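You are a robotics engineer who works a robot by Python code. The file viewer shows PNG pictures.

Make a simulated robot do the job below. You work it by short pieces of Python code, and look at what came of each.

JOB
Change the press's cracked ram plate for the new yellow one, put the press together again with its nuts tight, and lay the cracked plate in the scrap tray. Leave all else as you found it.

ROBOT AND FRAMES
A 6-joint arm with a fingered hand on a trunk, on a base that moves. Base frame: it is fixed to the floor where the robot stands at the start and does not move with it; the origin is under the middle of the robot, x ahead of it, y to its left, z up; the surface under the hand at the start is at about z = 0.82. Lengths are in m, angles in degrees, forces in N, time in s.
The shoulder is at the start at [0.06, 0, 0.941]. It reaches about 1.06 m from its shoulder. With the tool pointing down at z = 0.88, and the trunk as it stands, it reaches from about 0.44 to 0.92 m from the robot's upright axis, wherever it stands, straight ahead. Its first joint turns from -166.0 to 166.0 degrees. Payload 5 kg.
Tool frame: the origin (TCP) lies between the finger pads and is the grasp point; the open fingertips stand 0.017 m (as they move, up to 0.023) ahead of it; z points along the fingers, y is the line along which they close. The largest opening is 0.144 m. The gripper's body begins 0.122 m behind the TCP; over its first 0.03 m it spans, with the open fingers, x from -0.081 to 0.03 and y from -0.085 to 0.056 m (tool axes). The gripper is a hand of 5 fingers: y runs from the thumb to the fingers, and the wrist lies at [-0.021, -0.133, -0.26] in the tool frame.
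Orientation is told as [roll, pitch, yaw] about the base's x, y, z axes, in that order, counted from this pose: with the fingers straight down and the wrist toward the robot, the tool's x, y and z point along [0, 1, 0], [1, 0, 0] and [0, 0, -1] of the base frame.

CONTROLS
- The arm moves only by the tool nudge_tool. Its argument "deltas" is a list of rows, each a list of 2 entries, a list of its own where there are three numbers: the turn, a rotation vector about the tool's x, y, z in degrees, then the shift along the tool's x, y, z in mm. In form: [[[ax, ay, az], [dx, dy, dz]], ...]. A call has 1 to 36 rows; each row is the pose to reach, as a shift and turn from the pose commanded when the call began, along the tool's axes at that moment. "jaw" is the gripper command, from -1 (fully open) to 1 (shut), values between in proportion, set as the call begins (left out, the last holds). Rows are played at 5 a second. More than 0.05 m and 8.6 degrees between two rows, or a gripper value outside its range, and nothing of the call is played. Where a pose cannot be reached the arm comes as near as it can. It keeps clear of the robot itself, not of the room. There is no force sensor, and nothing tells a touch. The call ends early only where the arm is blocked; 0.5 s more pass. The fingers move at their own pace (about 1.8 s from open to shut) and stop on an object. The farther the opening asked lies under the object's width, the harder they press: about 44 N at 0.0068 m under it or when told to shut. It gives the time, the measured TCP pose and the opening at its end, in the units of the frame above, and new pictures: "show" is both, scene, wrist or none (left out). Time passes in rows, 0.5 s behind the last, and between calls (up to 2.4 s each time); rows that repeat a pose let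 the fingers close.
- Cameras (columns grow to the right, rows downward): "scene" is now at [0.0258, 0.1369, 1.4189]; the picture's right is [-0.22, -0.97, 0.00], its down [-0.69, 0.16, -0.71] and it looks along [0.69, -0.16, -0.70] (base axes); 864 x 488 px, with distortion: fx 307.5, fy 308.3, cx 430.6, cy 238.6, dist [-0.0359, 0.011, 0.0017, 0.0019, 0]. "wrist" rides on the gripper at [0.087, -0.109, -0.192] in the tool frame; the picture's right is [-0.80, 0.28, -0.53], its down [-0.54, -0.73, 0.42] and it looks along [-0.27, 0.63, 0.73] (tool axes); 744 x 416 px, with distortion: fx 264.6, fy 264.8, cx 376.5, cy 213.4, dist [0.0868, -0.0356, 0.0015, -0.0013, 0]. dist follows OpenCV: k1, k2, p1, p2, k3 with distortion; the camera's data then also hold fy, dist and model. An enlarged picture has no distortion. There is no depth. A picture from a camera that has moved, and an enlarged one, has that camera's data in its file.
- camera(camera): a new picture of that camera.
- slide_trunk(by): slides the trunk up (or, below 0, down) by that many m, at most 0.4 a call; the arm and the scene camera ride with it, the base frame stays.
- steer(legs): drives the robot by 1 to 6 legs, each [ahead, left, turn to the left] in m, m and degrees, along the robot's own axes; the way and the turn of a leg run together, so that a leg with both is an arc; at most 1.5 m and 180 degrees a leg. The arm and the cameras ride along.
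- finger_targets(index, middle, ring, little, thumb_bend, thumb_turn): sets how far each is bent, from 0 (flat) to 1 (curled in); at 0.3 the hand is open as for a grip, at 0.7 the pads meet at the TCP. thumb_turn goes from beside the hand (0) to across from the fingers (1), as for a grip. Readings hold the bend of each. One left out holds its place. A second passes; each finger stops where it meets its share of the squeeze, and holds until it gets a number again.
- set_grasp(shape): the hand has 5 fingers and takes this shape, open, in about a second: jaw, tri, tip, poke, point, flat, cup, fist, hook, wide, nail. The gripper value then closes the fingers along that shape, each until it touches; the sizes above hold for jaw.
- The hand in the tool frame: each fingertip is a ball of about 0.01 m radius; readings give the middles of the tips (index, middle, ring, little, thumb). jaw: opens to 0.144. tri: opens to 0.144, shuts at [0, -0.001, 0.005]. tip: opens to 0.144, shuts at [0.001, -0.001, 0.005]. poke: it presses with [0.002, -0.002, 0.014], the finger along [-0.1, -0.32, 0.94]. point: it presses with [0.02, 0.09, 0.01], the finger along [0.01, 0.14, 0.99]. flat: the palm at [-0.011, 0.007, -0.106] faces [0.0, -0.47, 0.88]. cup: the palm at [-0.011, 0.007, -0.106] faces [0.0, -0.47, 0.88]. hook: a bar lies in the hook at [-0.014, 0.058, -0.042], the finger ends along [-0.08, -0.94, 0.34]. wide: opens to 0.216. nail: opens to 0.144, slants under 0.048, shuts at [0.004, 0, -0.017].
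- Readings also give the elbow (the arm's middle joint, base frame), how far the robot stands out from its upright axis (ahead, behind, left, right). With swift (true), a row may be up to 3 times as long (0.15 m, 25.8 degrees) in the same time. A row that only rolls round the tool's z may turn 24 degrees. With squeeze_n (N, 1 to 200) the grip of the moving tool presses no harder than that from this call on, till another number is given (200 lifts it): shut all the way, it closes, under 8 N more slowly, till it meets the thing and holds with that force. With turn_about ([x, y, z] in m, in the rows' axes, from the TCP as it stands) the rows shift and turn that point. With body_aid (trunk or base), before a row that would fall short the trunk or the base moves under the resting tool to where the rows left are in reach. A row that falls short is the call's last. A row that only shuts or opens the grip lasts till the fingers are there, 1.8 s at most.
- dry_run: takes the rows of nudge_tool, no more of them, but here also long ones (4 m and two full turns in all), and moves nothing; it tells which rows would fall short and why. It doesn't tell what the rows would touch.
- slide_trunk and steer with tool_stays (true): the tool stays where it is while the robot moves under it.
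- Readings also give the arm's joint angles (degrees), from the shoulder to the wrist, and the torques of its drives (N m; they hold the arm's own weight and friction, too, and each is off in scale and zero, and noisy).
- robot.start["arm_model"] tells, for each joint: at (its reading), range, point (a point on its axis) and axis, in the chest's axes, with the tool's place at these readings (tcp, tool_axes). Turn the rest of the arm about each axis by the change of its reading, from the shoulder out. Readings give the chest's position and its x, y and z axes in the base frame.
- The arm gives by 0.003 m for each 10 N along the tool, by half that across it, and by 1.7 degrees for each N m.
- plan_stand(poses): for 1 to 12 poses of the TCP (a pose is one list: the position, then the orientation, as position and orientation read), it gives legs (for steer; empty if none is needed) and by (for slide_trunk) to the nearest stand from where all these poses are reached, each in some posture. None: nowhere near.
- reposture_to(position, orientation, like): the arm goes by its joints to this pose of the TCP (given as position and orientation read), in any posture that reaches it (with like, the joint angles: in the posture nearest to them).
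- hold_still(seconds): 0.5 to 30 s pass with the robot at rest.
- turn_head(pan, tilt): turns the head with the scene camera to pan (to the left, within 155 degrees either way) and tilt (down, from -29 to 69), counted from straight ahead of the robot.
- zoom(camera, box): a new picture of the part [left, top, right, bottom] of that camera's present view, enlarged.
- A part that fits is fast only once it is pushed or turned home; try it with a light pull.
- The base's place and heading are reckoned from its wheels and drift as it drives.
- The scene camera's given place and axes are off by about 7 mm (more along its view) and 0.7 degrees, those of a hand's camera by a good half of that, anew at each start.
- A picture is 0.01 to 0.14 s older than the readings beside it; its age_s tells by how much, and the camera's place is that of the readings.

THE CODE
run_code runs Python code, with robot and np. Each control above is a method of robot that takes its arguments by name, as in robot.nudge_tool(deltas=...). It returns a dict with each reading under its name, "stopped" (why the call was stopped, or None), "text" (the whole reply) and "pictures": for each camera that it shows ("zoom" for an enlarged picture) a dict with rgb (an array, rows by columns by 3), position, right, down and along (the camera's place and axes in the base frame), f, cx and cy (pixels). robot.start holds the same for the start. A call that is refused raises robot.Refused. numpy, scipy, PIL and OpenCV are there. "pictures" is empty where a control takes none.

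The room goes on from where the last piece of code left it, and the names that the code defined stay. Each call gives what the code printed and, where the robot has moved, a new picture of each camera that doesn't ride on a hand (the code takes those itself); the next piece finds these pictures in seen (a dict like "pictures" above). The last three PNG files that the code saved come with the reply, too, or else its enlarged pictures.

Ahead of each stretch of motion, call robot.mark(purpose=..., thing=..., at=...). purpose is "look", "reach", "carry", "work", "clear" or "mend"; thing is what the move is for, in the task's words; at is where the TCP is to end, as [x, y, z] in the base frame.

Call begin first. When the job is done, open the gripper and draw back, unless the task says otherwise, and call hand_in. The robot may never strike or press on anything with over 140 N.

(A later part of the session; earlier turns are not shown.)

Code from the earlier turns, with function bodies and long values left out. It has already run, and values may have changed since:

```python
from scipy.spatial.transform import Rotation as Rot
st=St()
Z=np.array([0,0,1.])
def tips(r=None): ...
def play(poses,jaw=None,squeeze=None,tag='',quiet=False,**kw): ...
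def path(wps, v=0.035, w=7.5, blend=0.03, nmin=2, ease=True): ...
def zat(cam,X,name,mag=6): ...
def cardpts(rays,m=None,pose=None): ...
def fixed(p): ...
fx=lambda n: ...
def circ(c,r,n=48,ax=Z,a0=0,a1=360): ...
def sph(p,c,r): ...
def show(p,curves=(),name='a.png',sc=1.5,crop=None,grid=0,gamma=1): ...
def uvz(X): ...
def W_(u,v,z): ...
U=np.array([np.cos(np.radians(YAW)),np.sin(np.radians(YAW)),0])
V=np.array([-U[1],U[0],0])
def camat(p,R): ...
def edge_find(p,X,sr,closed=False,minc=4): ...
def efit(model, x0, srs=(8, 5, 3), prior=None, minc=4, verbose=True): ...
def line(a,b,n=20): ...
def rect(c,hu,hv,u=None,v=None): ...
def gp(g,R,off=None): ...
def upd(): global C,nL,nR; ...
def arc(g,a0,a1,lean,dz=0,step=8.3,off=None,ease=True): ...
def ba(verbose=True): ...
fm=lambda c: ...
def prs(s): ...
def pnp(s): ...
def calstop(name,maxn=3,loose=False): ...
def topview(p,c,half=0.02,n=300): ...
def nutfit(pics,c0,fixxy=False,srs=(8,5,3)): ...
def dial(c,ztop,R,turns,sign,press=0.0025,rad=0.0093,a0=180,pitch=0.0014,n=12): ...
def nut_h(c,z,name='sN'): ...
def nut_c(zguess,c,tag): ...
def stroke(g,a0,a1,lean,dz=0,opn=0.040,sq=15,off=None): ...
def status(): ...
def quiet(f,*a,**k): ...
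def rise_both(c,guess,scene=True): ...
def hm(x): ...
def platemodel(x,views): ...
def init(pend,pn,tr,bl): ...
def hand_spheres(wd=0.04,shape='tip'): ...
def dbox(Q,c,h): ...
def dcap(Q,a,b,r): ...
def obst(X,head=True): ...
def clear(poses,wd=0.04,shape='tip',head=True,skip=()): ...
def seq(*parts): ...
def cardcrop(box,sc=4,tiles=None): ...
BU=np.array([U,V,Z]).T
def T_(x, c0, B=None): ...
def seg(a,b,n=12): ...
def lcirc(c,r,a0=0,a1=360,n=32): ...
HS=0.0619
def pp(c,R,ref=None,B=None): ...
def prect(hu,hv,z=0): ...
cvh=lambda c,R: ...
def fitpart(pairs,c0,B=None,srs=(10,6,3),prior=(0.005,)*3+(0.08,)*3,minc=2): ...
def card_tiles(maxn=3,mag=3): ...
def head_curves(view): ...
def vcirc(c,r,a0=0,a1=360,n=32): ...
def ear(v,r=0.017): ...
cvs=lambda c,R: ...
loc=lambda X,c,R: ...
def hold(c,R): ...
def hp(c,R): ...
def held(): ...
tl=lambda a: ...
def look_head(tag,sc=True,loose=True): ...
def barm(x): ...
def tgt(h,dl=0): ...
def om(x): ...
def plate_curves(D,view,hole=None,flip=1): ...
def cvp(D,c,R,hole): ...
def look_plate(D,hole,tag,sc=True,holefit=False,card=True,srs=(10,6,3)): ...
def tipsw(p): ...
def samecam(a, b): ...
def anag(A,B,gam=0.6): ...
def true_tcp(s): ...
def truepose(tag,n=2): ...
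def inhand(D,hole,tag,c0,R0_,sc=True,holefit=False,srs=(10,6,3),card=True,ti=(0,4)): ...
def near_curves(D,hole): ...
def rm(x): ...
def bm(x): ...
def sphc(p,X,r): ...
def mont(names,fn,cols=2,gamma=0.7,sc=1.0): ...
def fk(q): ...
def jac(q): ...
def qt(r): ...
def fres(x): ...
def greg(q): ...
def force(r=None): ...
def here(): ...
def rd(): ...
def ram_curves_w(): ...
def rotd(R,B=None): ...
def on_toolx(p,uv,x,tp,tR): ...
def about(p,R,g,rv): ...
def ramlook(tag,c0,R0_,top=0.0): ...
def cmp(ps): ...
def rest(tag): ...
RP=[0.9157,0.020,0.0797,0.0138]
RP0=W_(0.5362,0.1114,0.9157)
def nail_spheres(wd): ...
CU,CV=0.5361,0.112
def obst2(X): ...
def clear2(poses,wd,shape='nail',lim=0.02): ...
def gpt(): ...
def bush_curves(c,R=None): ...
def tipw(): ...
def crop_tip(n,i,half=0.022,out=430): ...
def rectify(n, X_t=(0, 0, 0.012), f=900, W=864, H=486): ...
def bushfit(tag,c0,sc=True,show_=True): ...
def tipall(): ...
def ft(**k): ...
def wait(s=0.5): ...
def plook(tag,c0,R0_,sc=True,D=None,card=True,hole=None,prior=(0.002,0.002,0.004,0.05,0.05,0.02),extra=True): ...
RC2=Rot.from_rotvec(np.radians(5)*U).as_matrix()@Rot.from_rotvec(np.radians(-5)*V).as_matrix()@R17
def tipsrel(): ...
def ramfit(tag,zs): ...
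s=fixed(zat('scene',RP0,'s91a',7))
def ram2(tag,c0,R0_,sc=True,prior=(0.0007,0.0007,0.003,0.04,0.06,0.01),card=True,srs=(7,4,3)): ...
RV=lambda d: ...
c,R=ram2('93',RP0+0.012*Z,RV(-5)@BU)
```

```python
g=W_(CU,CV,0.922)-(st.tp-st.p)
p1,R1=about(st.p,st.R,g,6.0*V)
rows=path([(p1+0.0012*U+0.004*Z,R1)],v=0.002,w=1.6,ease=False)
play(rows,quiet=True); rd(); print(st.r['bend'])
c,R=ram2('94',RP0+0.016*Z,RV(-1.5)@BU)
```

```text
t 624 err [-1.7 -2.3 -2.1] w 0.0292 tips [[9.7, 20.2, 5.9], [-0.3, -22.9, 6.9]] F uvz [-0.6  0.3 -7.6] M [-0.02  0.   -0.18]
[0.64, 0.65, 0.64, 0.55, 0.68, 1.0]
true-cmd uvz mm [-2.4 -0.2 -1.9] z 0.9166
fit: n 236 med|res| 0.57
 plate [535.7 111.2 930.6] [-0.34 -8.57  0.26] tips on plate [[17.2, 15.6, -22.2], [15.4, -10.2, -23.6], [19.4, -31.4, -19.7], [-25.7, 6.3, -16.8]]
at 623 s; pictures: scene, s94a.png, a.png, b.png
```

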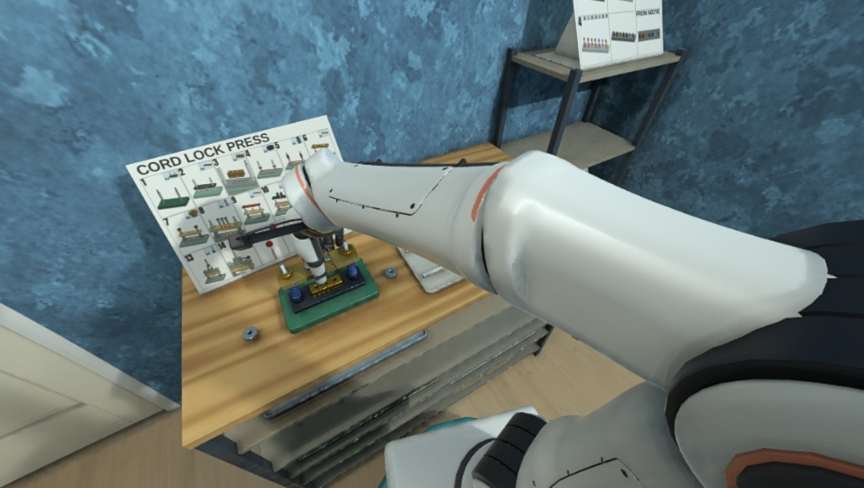

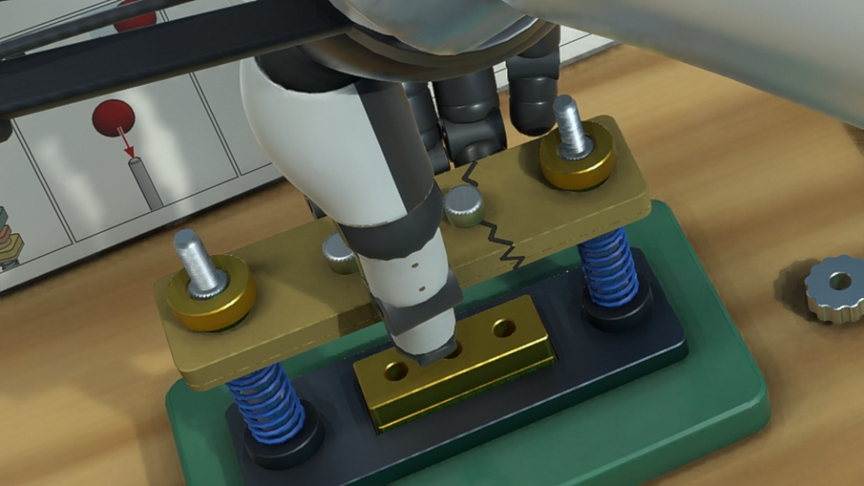

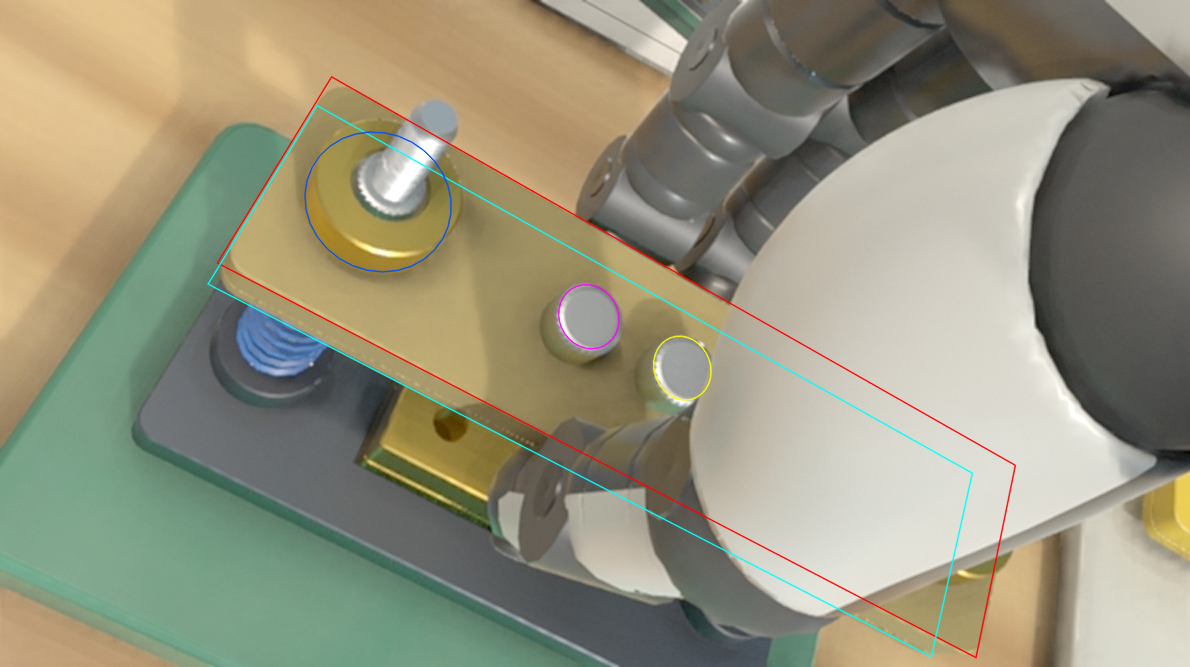

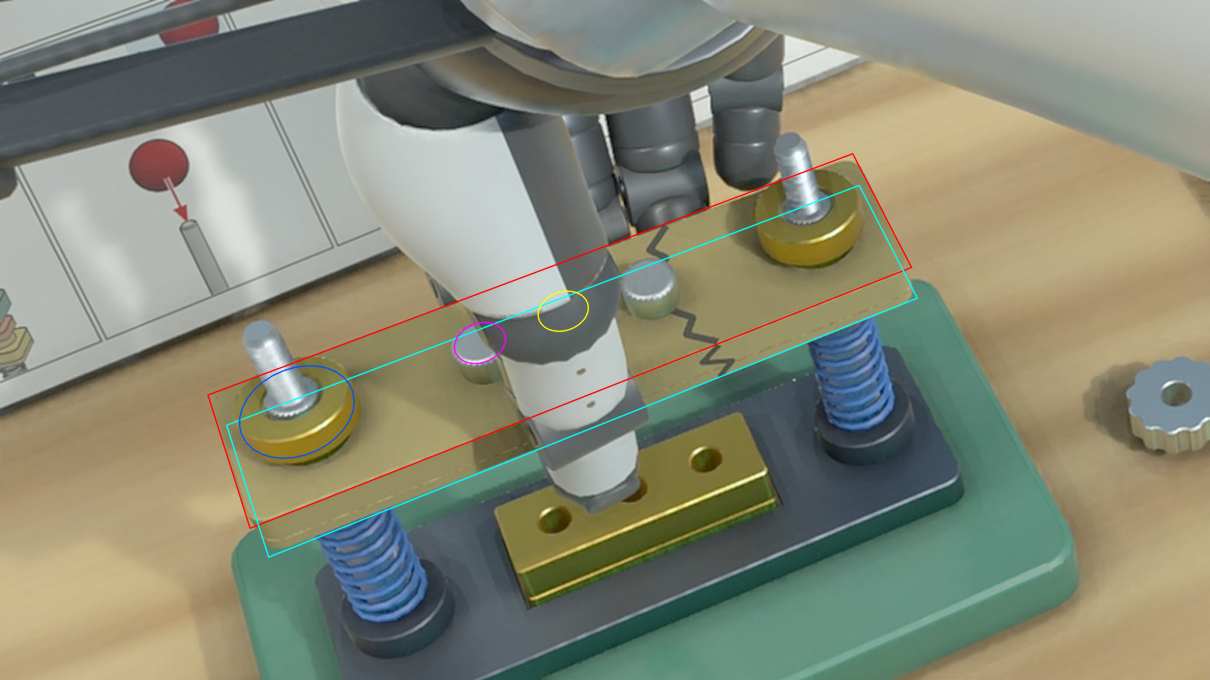

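```python
pC=W_(CU+0.0018,CV+0.005,0.8885)
robot.mark(purpose='mend',thing='cracked ram plate',at=[float(x) for x in pC])
play(path([(pC+0.0135*Z,RC2)],v=0.004,w=1.6,ease=False),quiet=True); rd()
ft(index=0.625,middle=0.635,ring=0.62,thumb_bend=0.63)
play(path([(pC,RC2)],v=0.005,ease=False),quiet=True); rd(); print(st.r['bend'])
c,R=ram2('95',RP0,BU)
```

```text
t 625 err [-0.9 -0.2 -2.2] w 0.0282 tips [[11.3, 19.5, 5.6], [-0.8, -20.6, 5.8]] F uvz [ 4.5 -1.7 -8.2] M [ 0.06  0.08 -0.13]
626.3 [0.63, 0.64, 0.62, 0.55, 0.62, 1.0] [[7.0, 23.0, 5.5], [-12.5, 19.9, 7.7], [-1.9, -25.7, 6.0]] F uvz [ 6.9 10.1 -5.2] M [-0.03 -0.11  0.09]
t 628 err [-1.  -0.9 -0.8] w 0.0349 tips [[7.6, 23.6, 5.3], [-1.1, -24.7, 4.5]] F uvz [ 1.3  0.3 -1.9] M [0.12 0.09 0.15]
[0.62, 0.63, 0.63, 0.55, 0.62, 1.0]
true-cmd uvz mm [-2.2 -0.6 -0.2] z 0.8883
fit: n 245 med|res| 0.58
 plate [536.4 110.4 914.3] [ 0.35 -0.49  0.15] tips on plate [[23.1, 13.6, -28.9], [20.9, -8.8, -30.9], [23.3, -33.1, -27.3], [-25.1, 5.3, -32.4]]
at 628 s; pictures: scene, s95a.png, a.png, b.png
```

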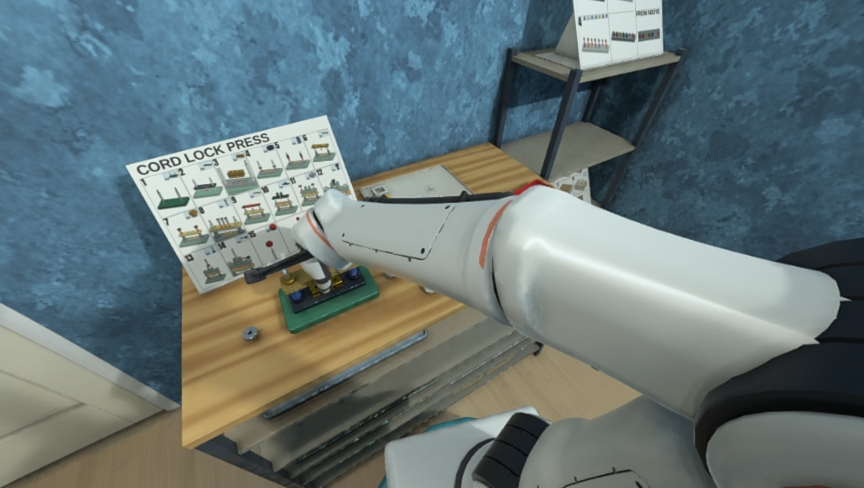

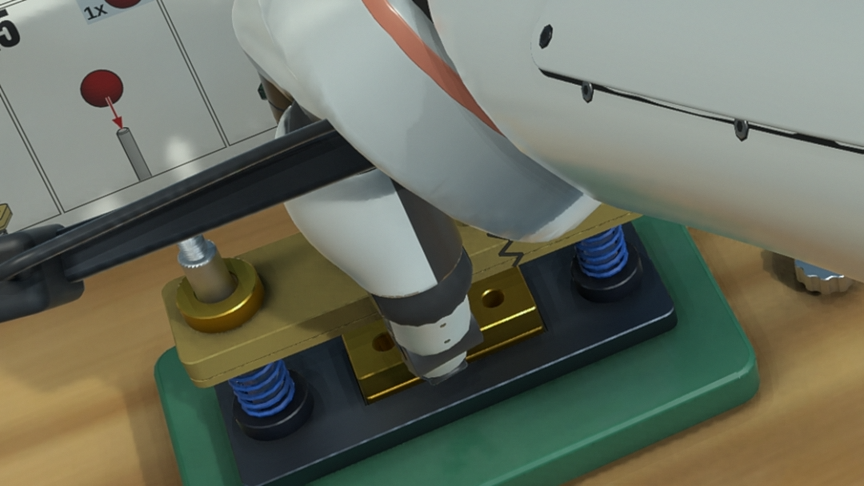

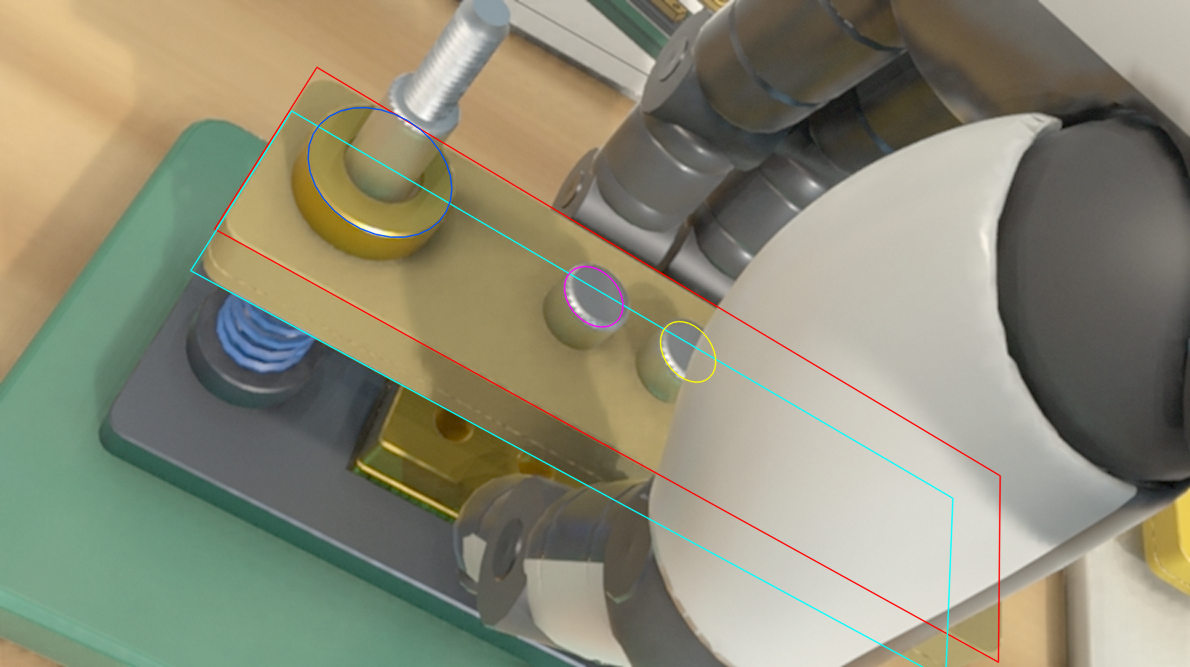

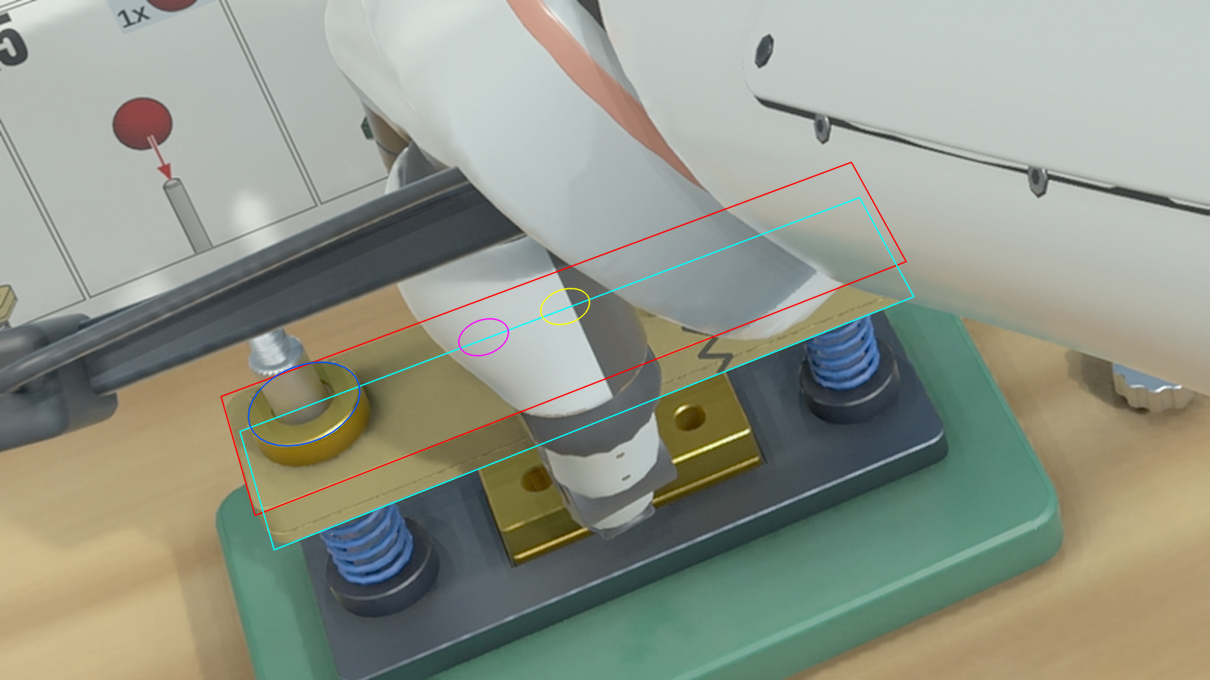

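```python
ft(index=0.645,middle=0.657,ring=0.645,thumb_bend=0.678)
robot.mark(purpose='carry',thing='cracked ram plate',at=[float(x) for x in st.p+0.1*Z])
play([(st.p+0.002*k*Z,st.R) for k in range(1,7)],quiet=True); rd(); print(st.r['bend'])
c,R=ram2('96',RP0+0.007*Z,BU)
```

```text
628.8 [0.64, 0.65, 0.64, 0.55, 0.66, 1.0] [[8.8, 21.0, 5.9], [-14.5, 19.2, 4.6], [0.0, -16.9, 4.8]] F uvz [-2.1  0.1 -1. ] M [0.08 0.08 0.07]
t 630 err [-1.7 -0.8 -1.3] w 0.0222 tips [[8.1, 21.7, 6.2], [0.6, -15.1, 2.3]] F uvz [-3.2  1.5 -8. ] M [0.13 0.11 0.12]
[0.63, 0.65, 0.65, 0.55, 0.65, 1.0]
true-cmd uvz mm [-2.5 -1.3 -1.6] z 0.8989
fit: n 224 med|res| 0.56
 plate [536.8 111.1 924.5] [-3.62  1.6   0.26] tips on plate [[21.5, 14.8, -27.8], [18.8, -7.8, -29.7], [20.3, -32.9, -28.2], [-15.5, 7.4, -29.1]]
at 630 s; pictures: scene, s96a.png, a.png, b.png
```

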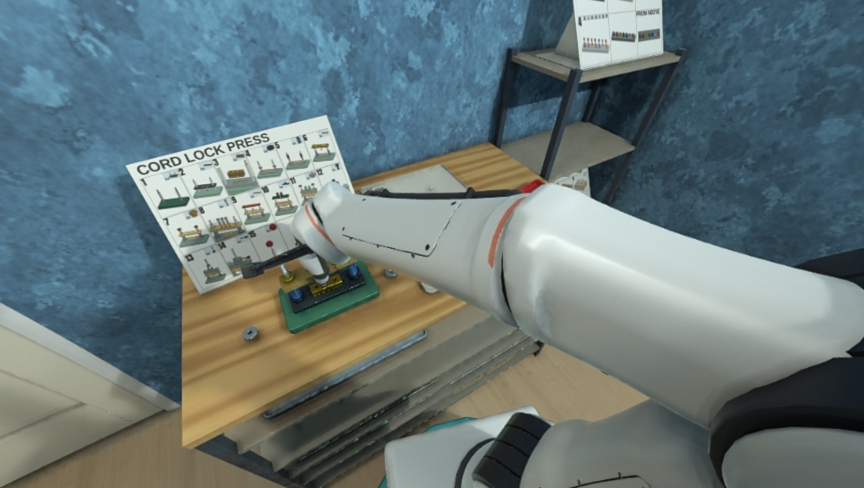

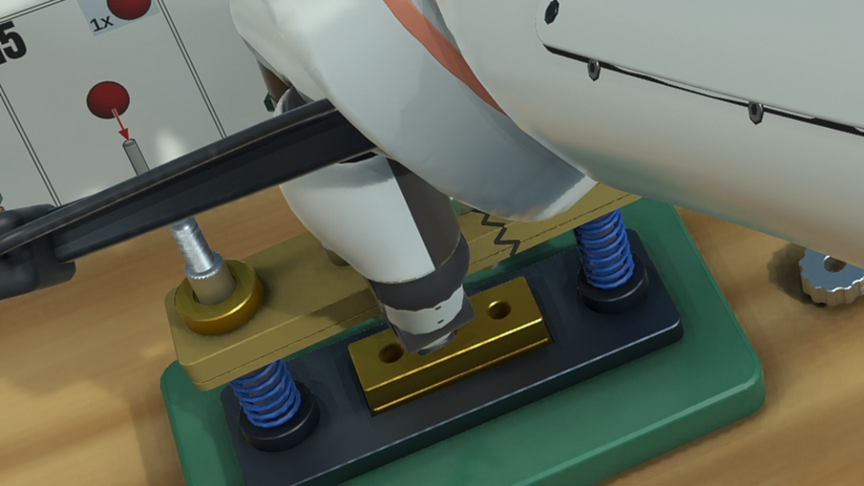

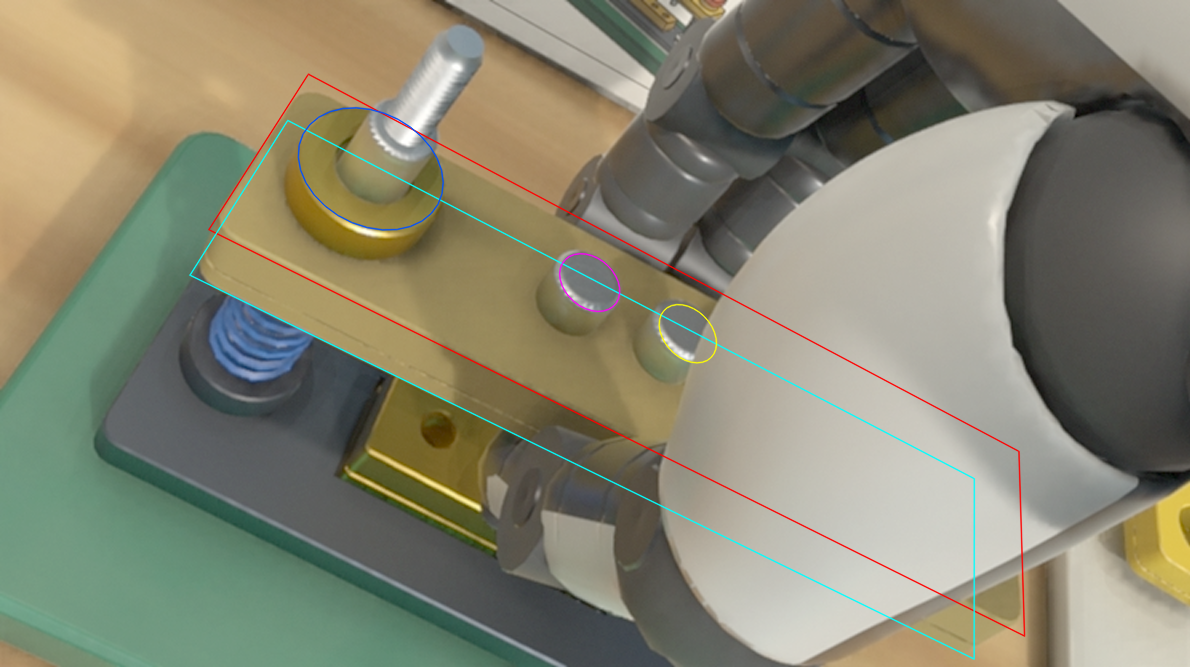

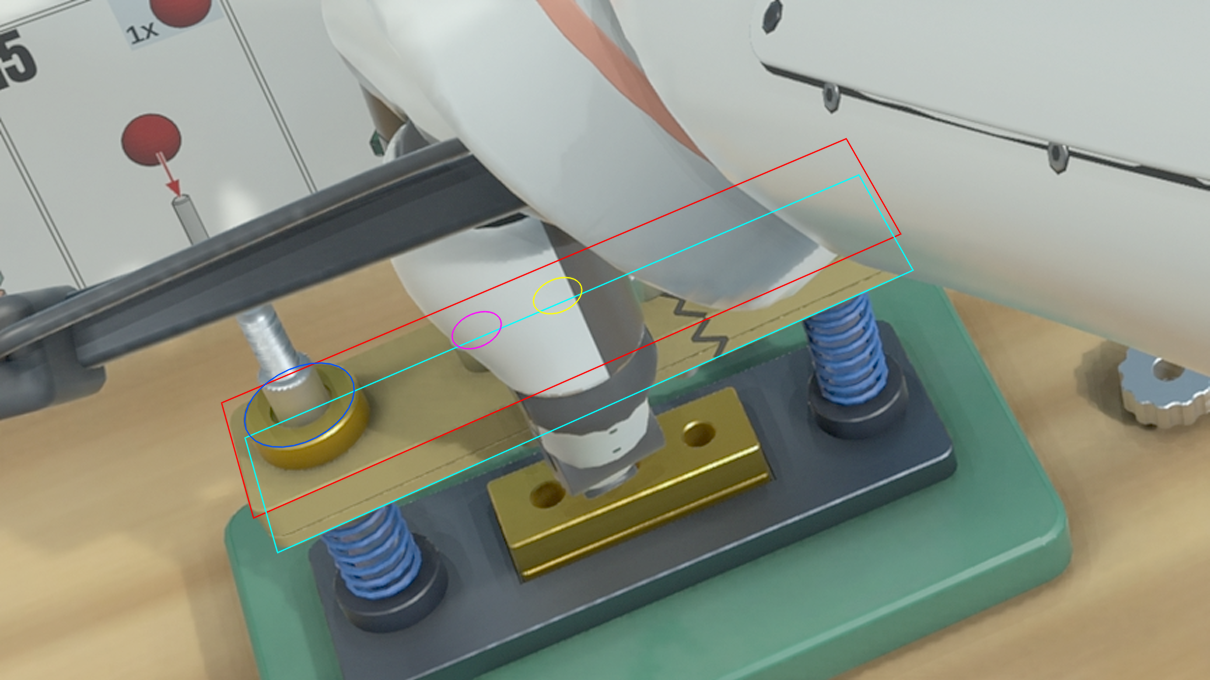

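```python
g=c-0.006*Z-(st.tp-st.p)
p1,R1=about(st.p,st.R,g,3.0*U)
play(path([(p1-0.0004*U+0.0003*V+0.010*Z,R1)],v=0.0022,w=1.6,ease=False),quiet=True); rd(); print(st.r['bend'])
c,R=ram2('97',c+0.009*Z,Rot.from_rotvec(np.radians(2)*U).as_matrix()@R)
```

```text
t 632 err [-1.9 -1.3  0.3] w 0.0283 tips [[8.6, 22.0, 6.9], [-0.5, -20.2, 6.2]] F uvz [ 0.5  0.  -6.3] M [-0.06 -0.05 -0.13]
[0.62, 0.64, 0.63, 0.55, 0.68, 1.0]
true-cmd uvz mm [-2.8  0.3  1. ] z 0.9118
fit: n 171 med|res| 0.94
 plate [537.4 111.6 935.3] [ 1.12 -4.19  4.15] tips on plate [[18.9, 14.3, -29.1], [15.2, -10.6, -31.0], [15.5, -33.5, -27.8], [-23.9, 8.7, -29.8]]
at 633 s; pictures: scene, s97a.png, a.png, b.png
```

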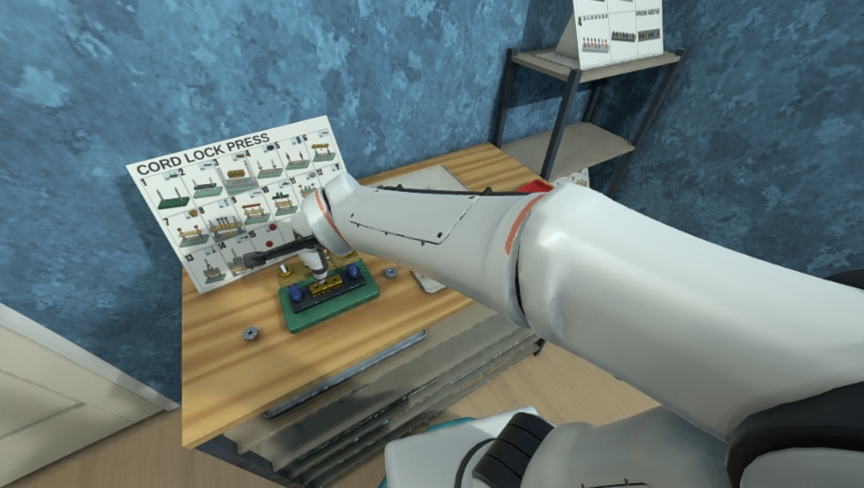

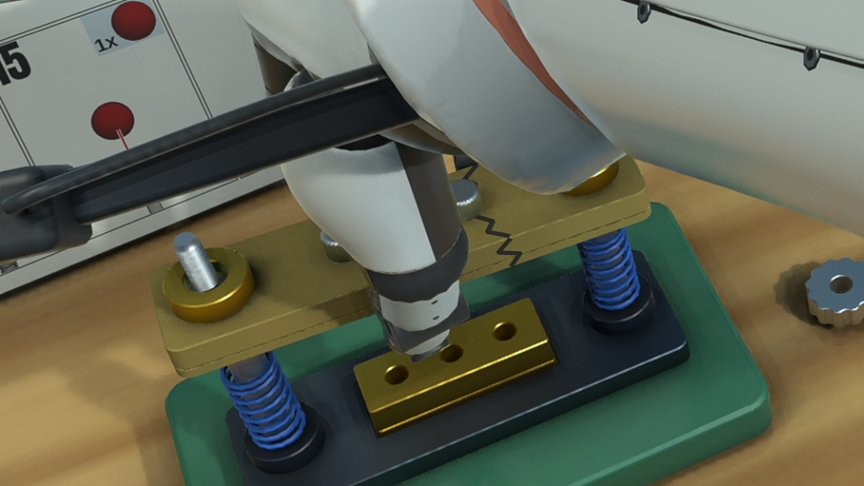

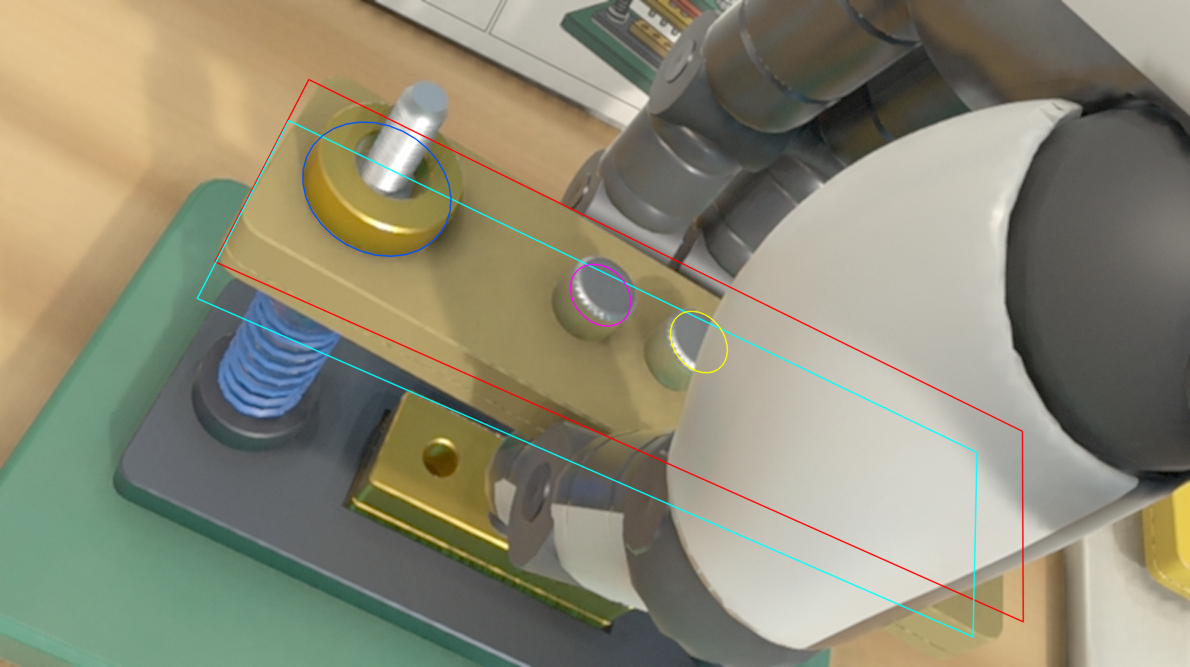

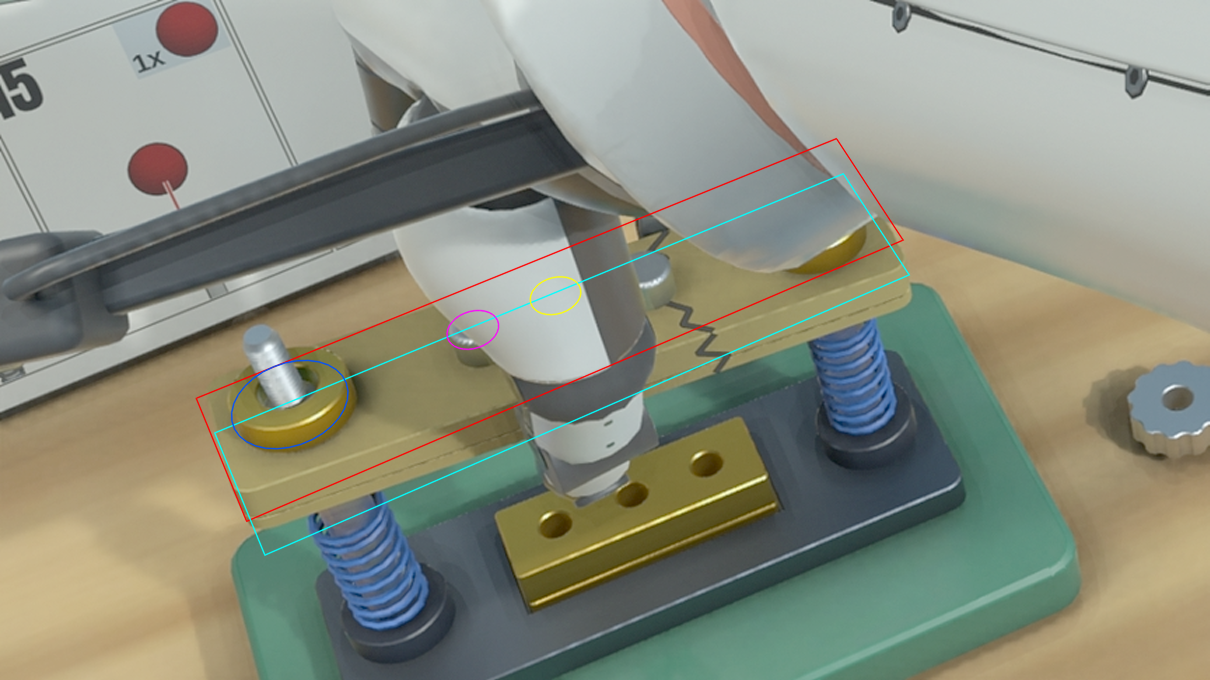

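```python
RU=lambda d:Rot.from_rotvec(np.radians(d)*U).as_matrix()
c,R=ram2('98',W_(CU+0.0003,CV-0.0007,0.9345),RU(6)@RV(1)@BU,prior=(0.0007,0.0007,0.003,0.05,0.06,0.003))
```

```text
true-cmd uvz mm [-3.  -0.   0.4] z 0.9112
fit: n 248 med|res| 0.41
 plate [537.3 110.6 933.4] [3.16 1.64 0.11] tips on plate [[20.5, 15.5, -26.4], [18.8, -9.7, -27.7], [20.6, -32.4, -23.6], [-21.5, 6.5, -31.1]]
at 633 s; pictures: s98a.png, a.png, b.png
```

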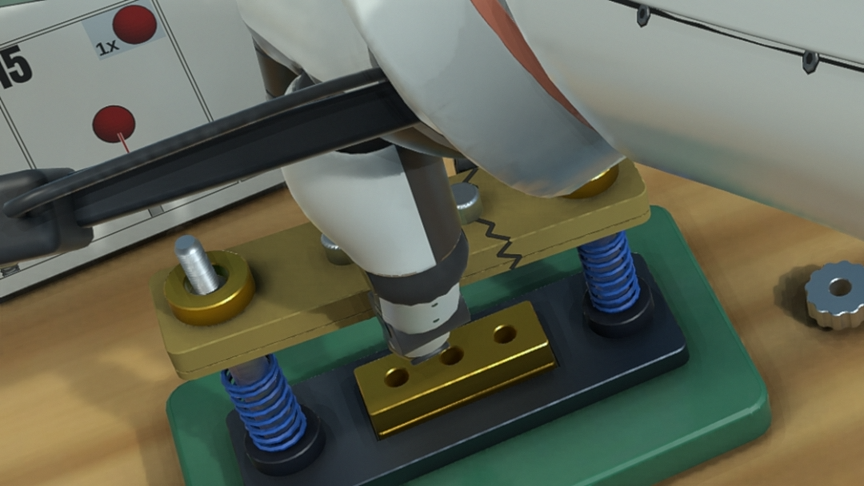

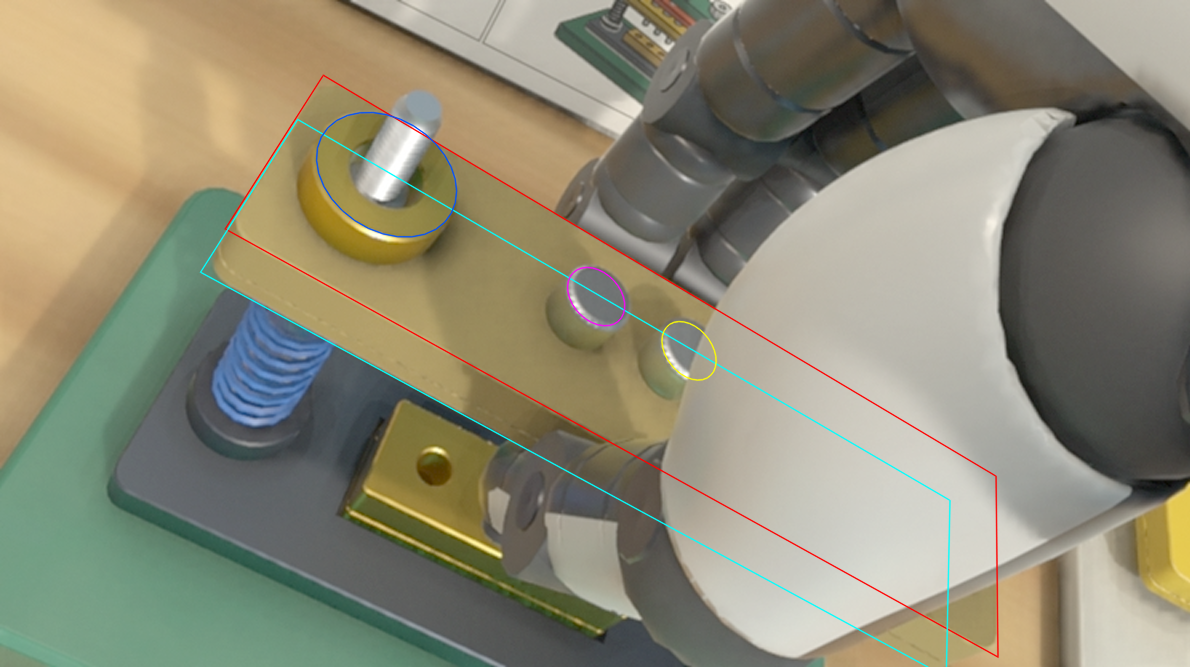

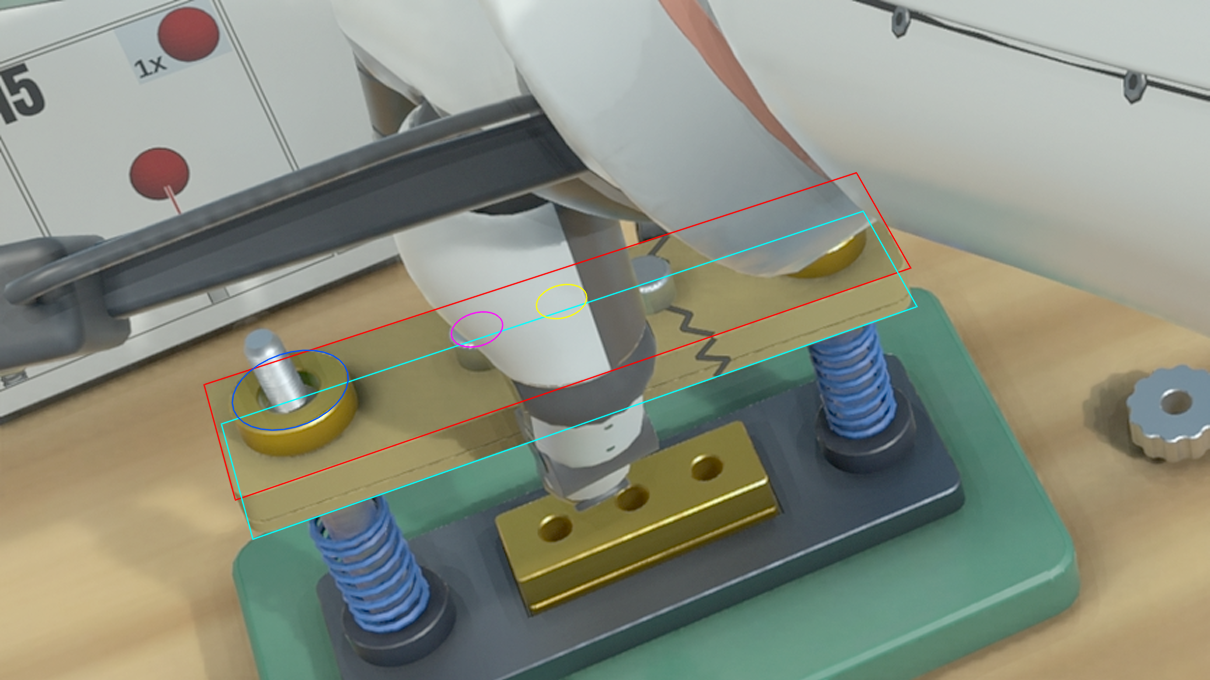

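```python
g=c-0.006*Z-(st.tp-st.p)
p1,R1=about(st.p,st.R,g,-1.6*U)
play(path([(p1+0.012*Z,R1)],v=0.0024,w=1.6,ease=False),quiet=True); rd(); print(st.r['bend'])
c,R=ram2('99',c+0.012*Z,RU(1)@RV(1.6)@BU,prior=(0.001,0.001,0.003,0.05,0.06,0.005),srs=(12,7,4,3))
```

```text
t 634 err [-3.3 -0.6 -1.7] w 0.0209 tips [[8.6, 21.3, 5.7], [-0.1, -13.1, 2.5]] F uvz [-6.5  1.6 -6.6] M [-0.12  0.21 -0.18]
[0.63, 0.65, 0.64, 0.55, 0.67, 1.0]
true-cmd uvz mm [-3.1 -0.  -1.5] z 0.921
fit: n 248 med|res| 0.46
 plate [537.8 110.  945.1] [ 3.59  9.2  -0.27] tips on plate [[22.4, 15.2, -24.6], [21.9, -9.0, -26.3], [22.8, -32.9, -22.0], [-11.6, 6.3, -30.4]]
at 634 s; pictures: scene, s99a.png, a.png, b.png
```

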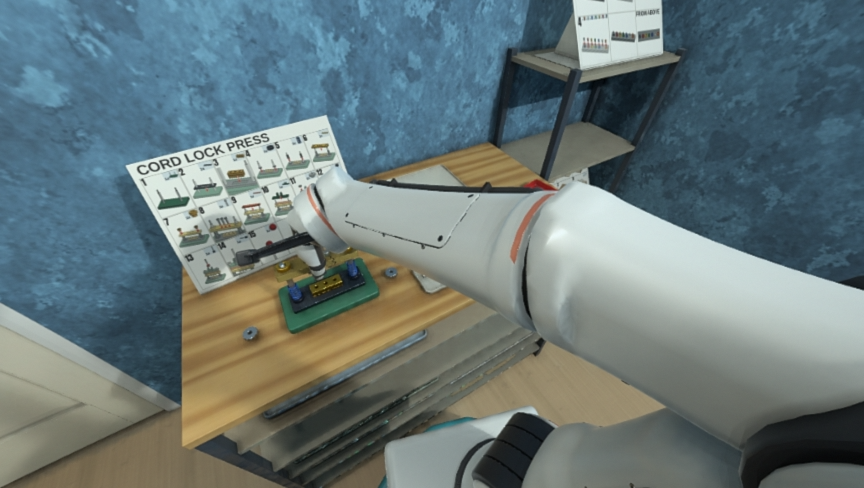

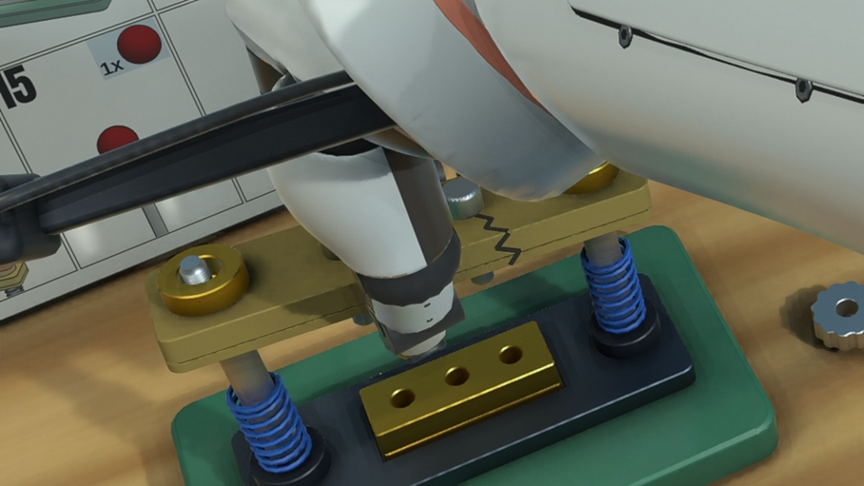

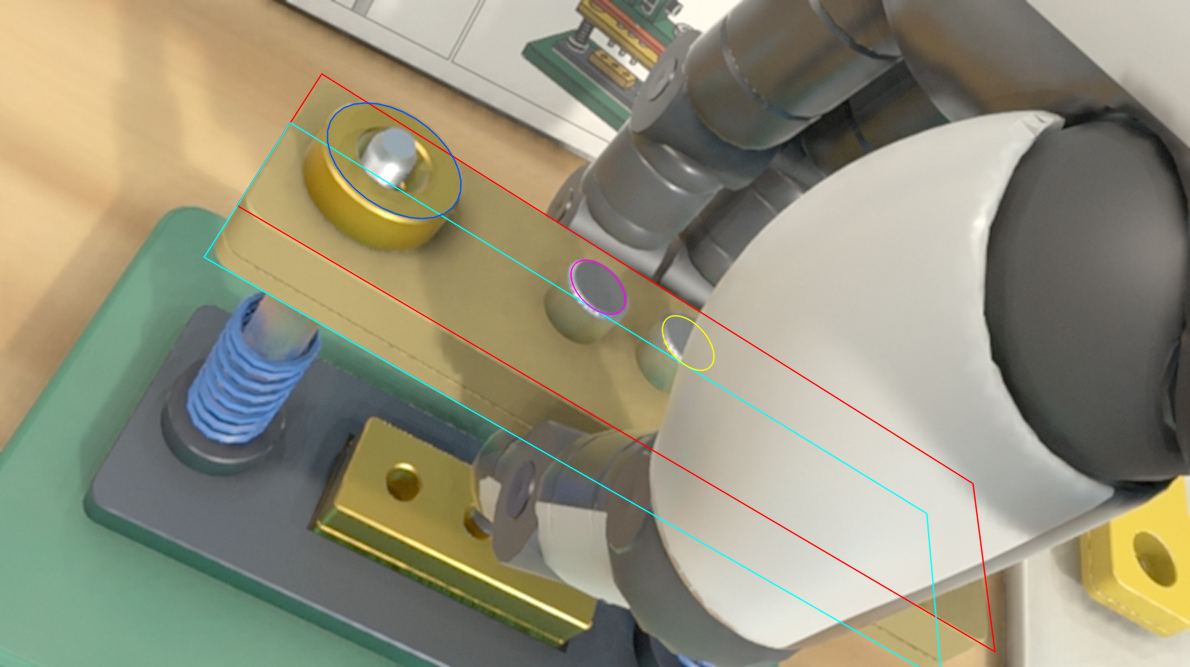

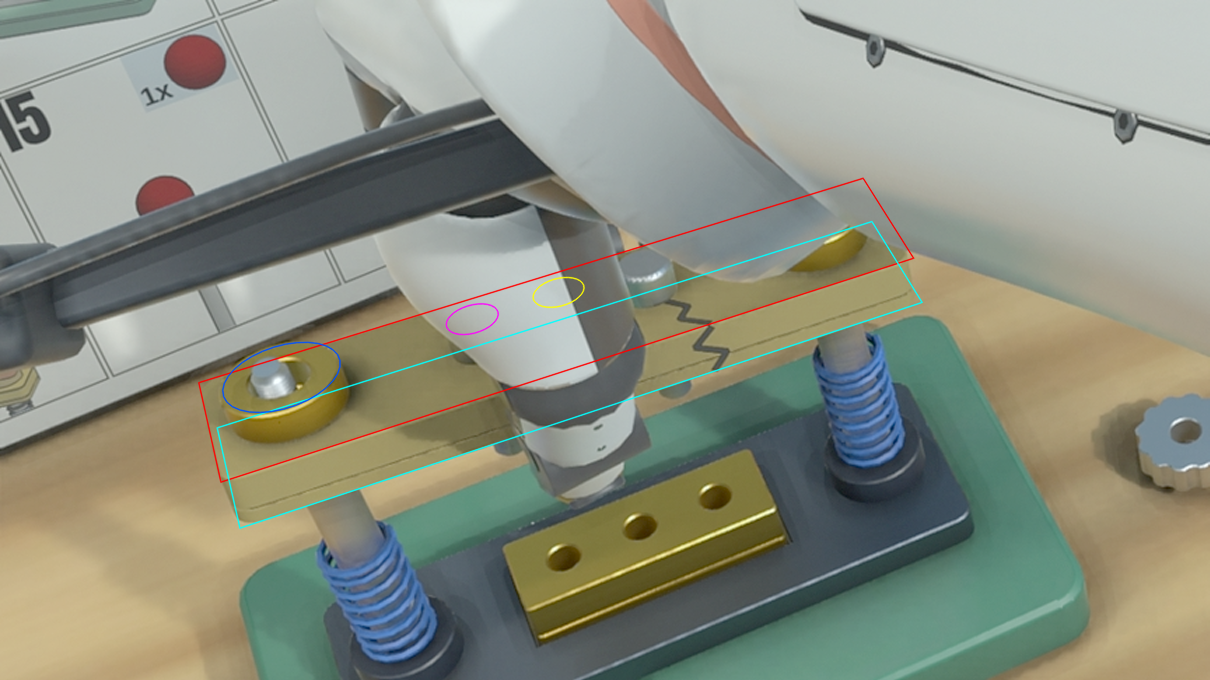

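```python
play([(st.p-0.0011*U+0.001*Z,st.R),(st.p-0.0022*U+0.002*Z,st.R),(st.p-0.0022*U+0.004*Z,st.R),(st.p-0.0022*U+0.006*Z,st.R)],quiet=True); rd(); print(st.r['bend'])
c,R=ram2('100',c+0.006*Z,RU(3)@RV(5)@BU,prior=(0.001,0.001,0.003,0.05,0.08,0.005),srs=(12,7,4,3))
```

```text
t 635 err [-1.7 -0.1  0.3] w 0.0188 tips [[10.1, 22.3, 6.3], [0.3, -10.8, 2.9]] F uvz [-0.6  0.6 -7. ] M [-0.07  0.   -0.15]
[0.64, 0.65, 0.64, 0.55, 0.66, 1.0]
true-cmd uvz mm [-1.7  0.2  1.5] z 0.93
fit: n 199 med|res| 0.52
 plate [537.2 110.9 951.4] [ 3.13 -5.53 -0.13] tips on plate [[16.6, 16.2, -27.1], [14.4, -9.5, -28.3], [16.1, -34.0, -22.9], [-16.5, 6.5, -24.1]]
at 636 s; pictures: scene, s100a.png, a.png, b.png
```

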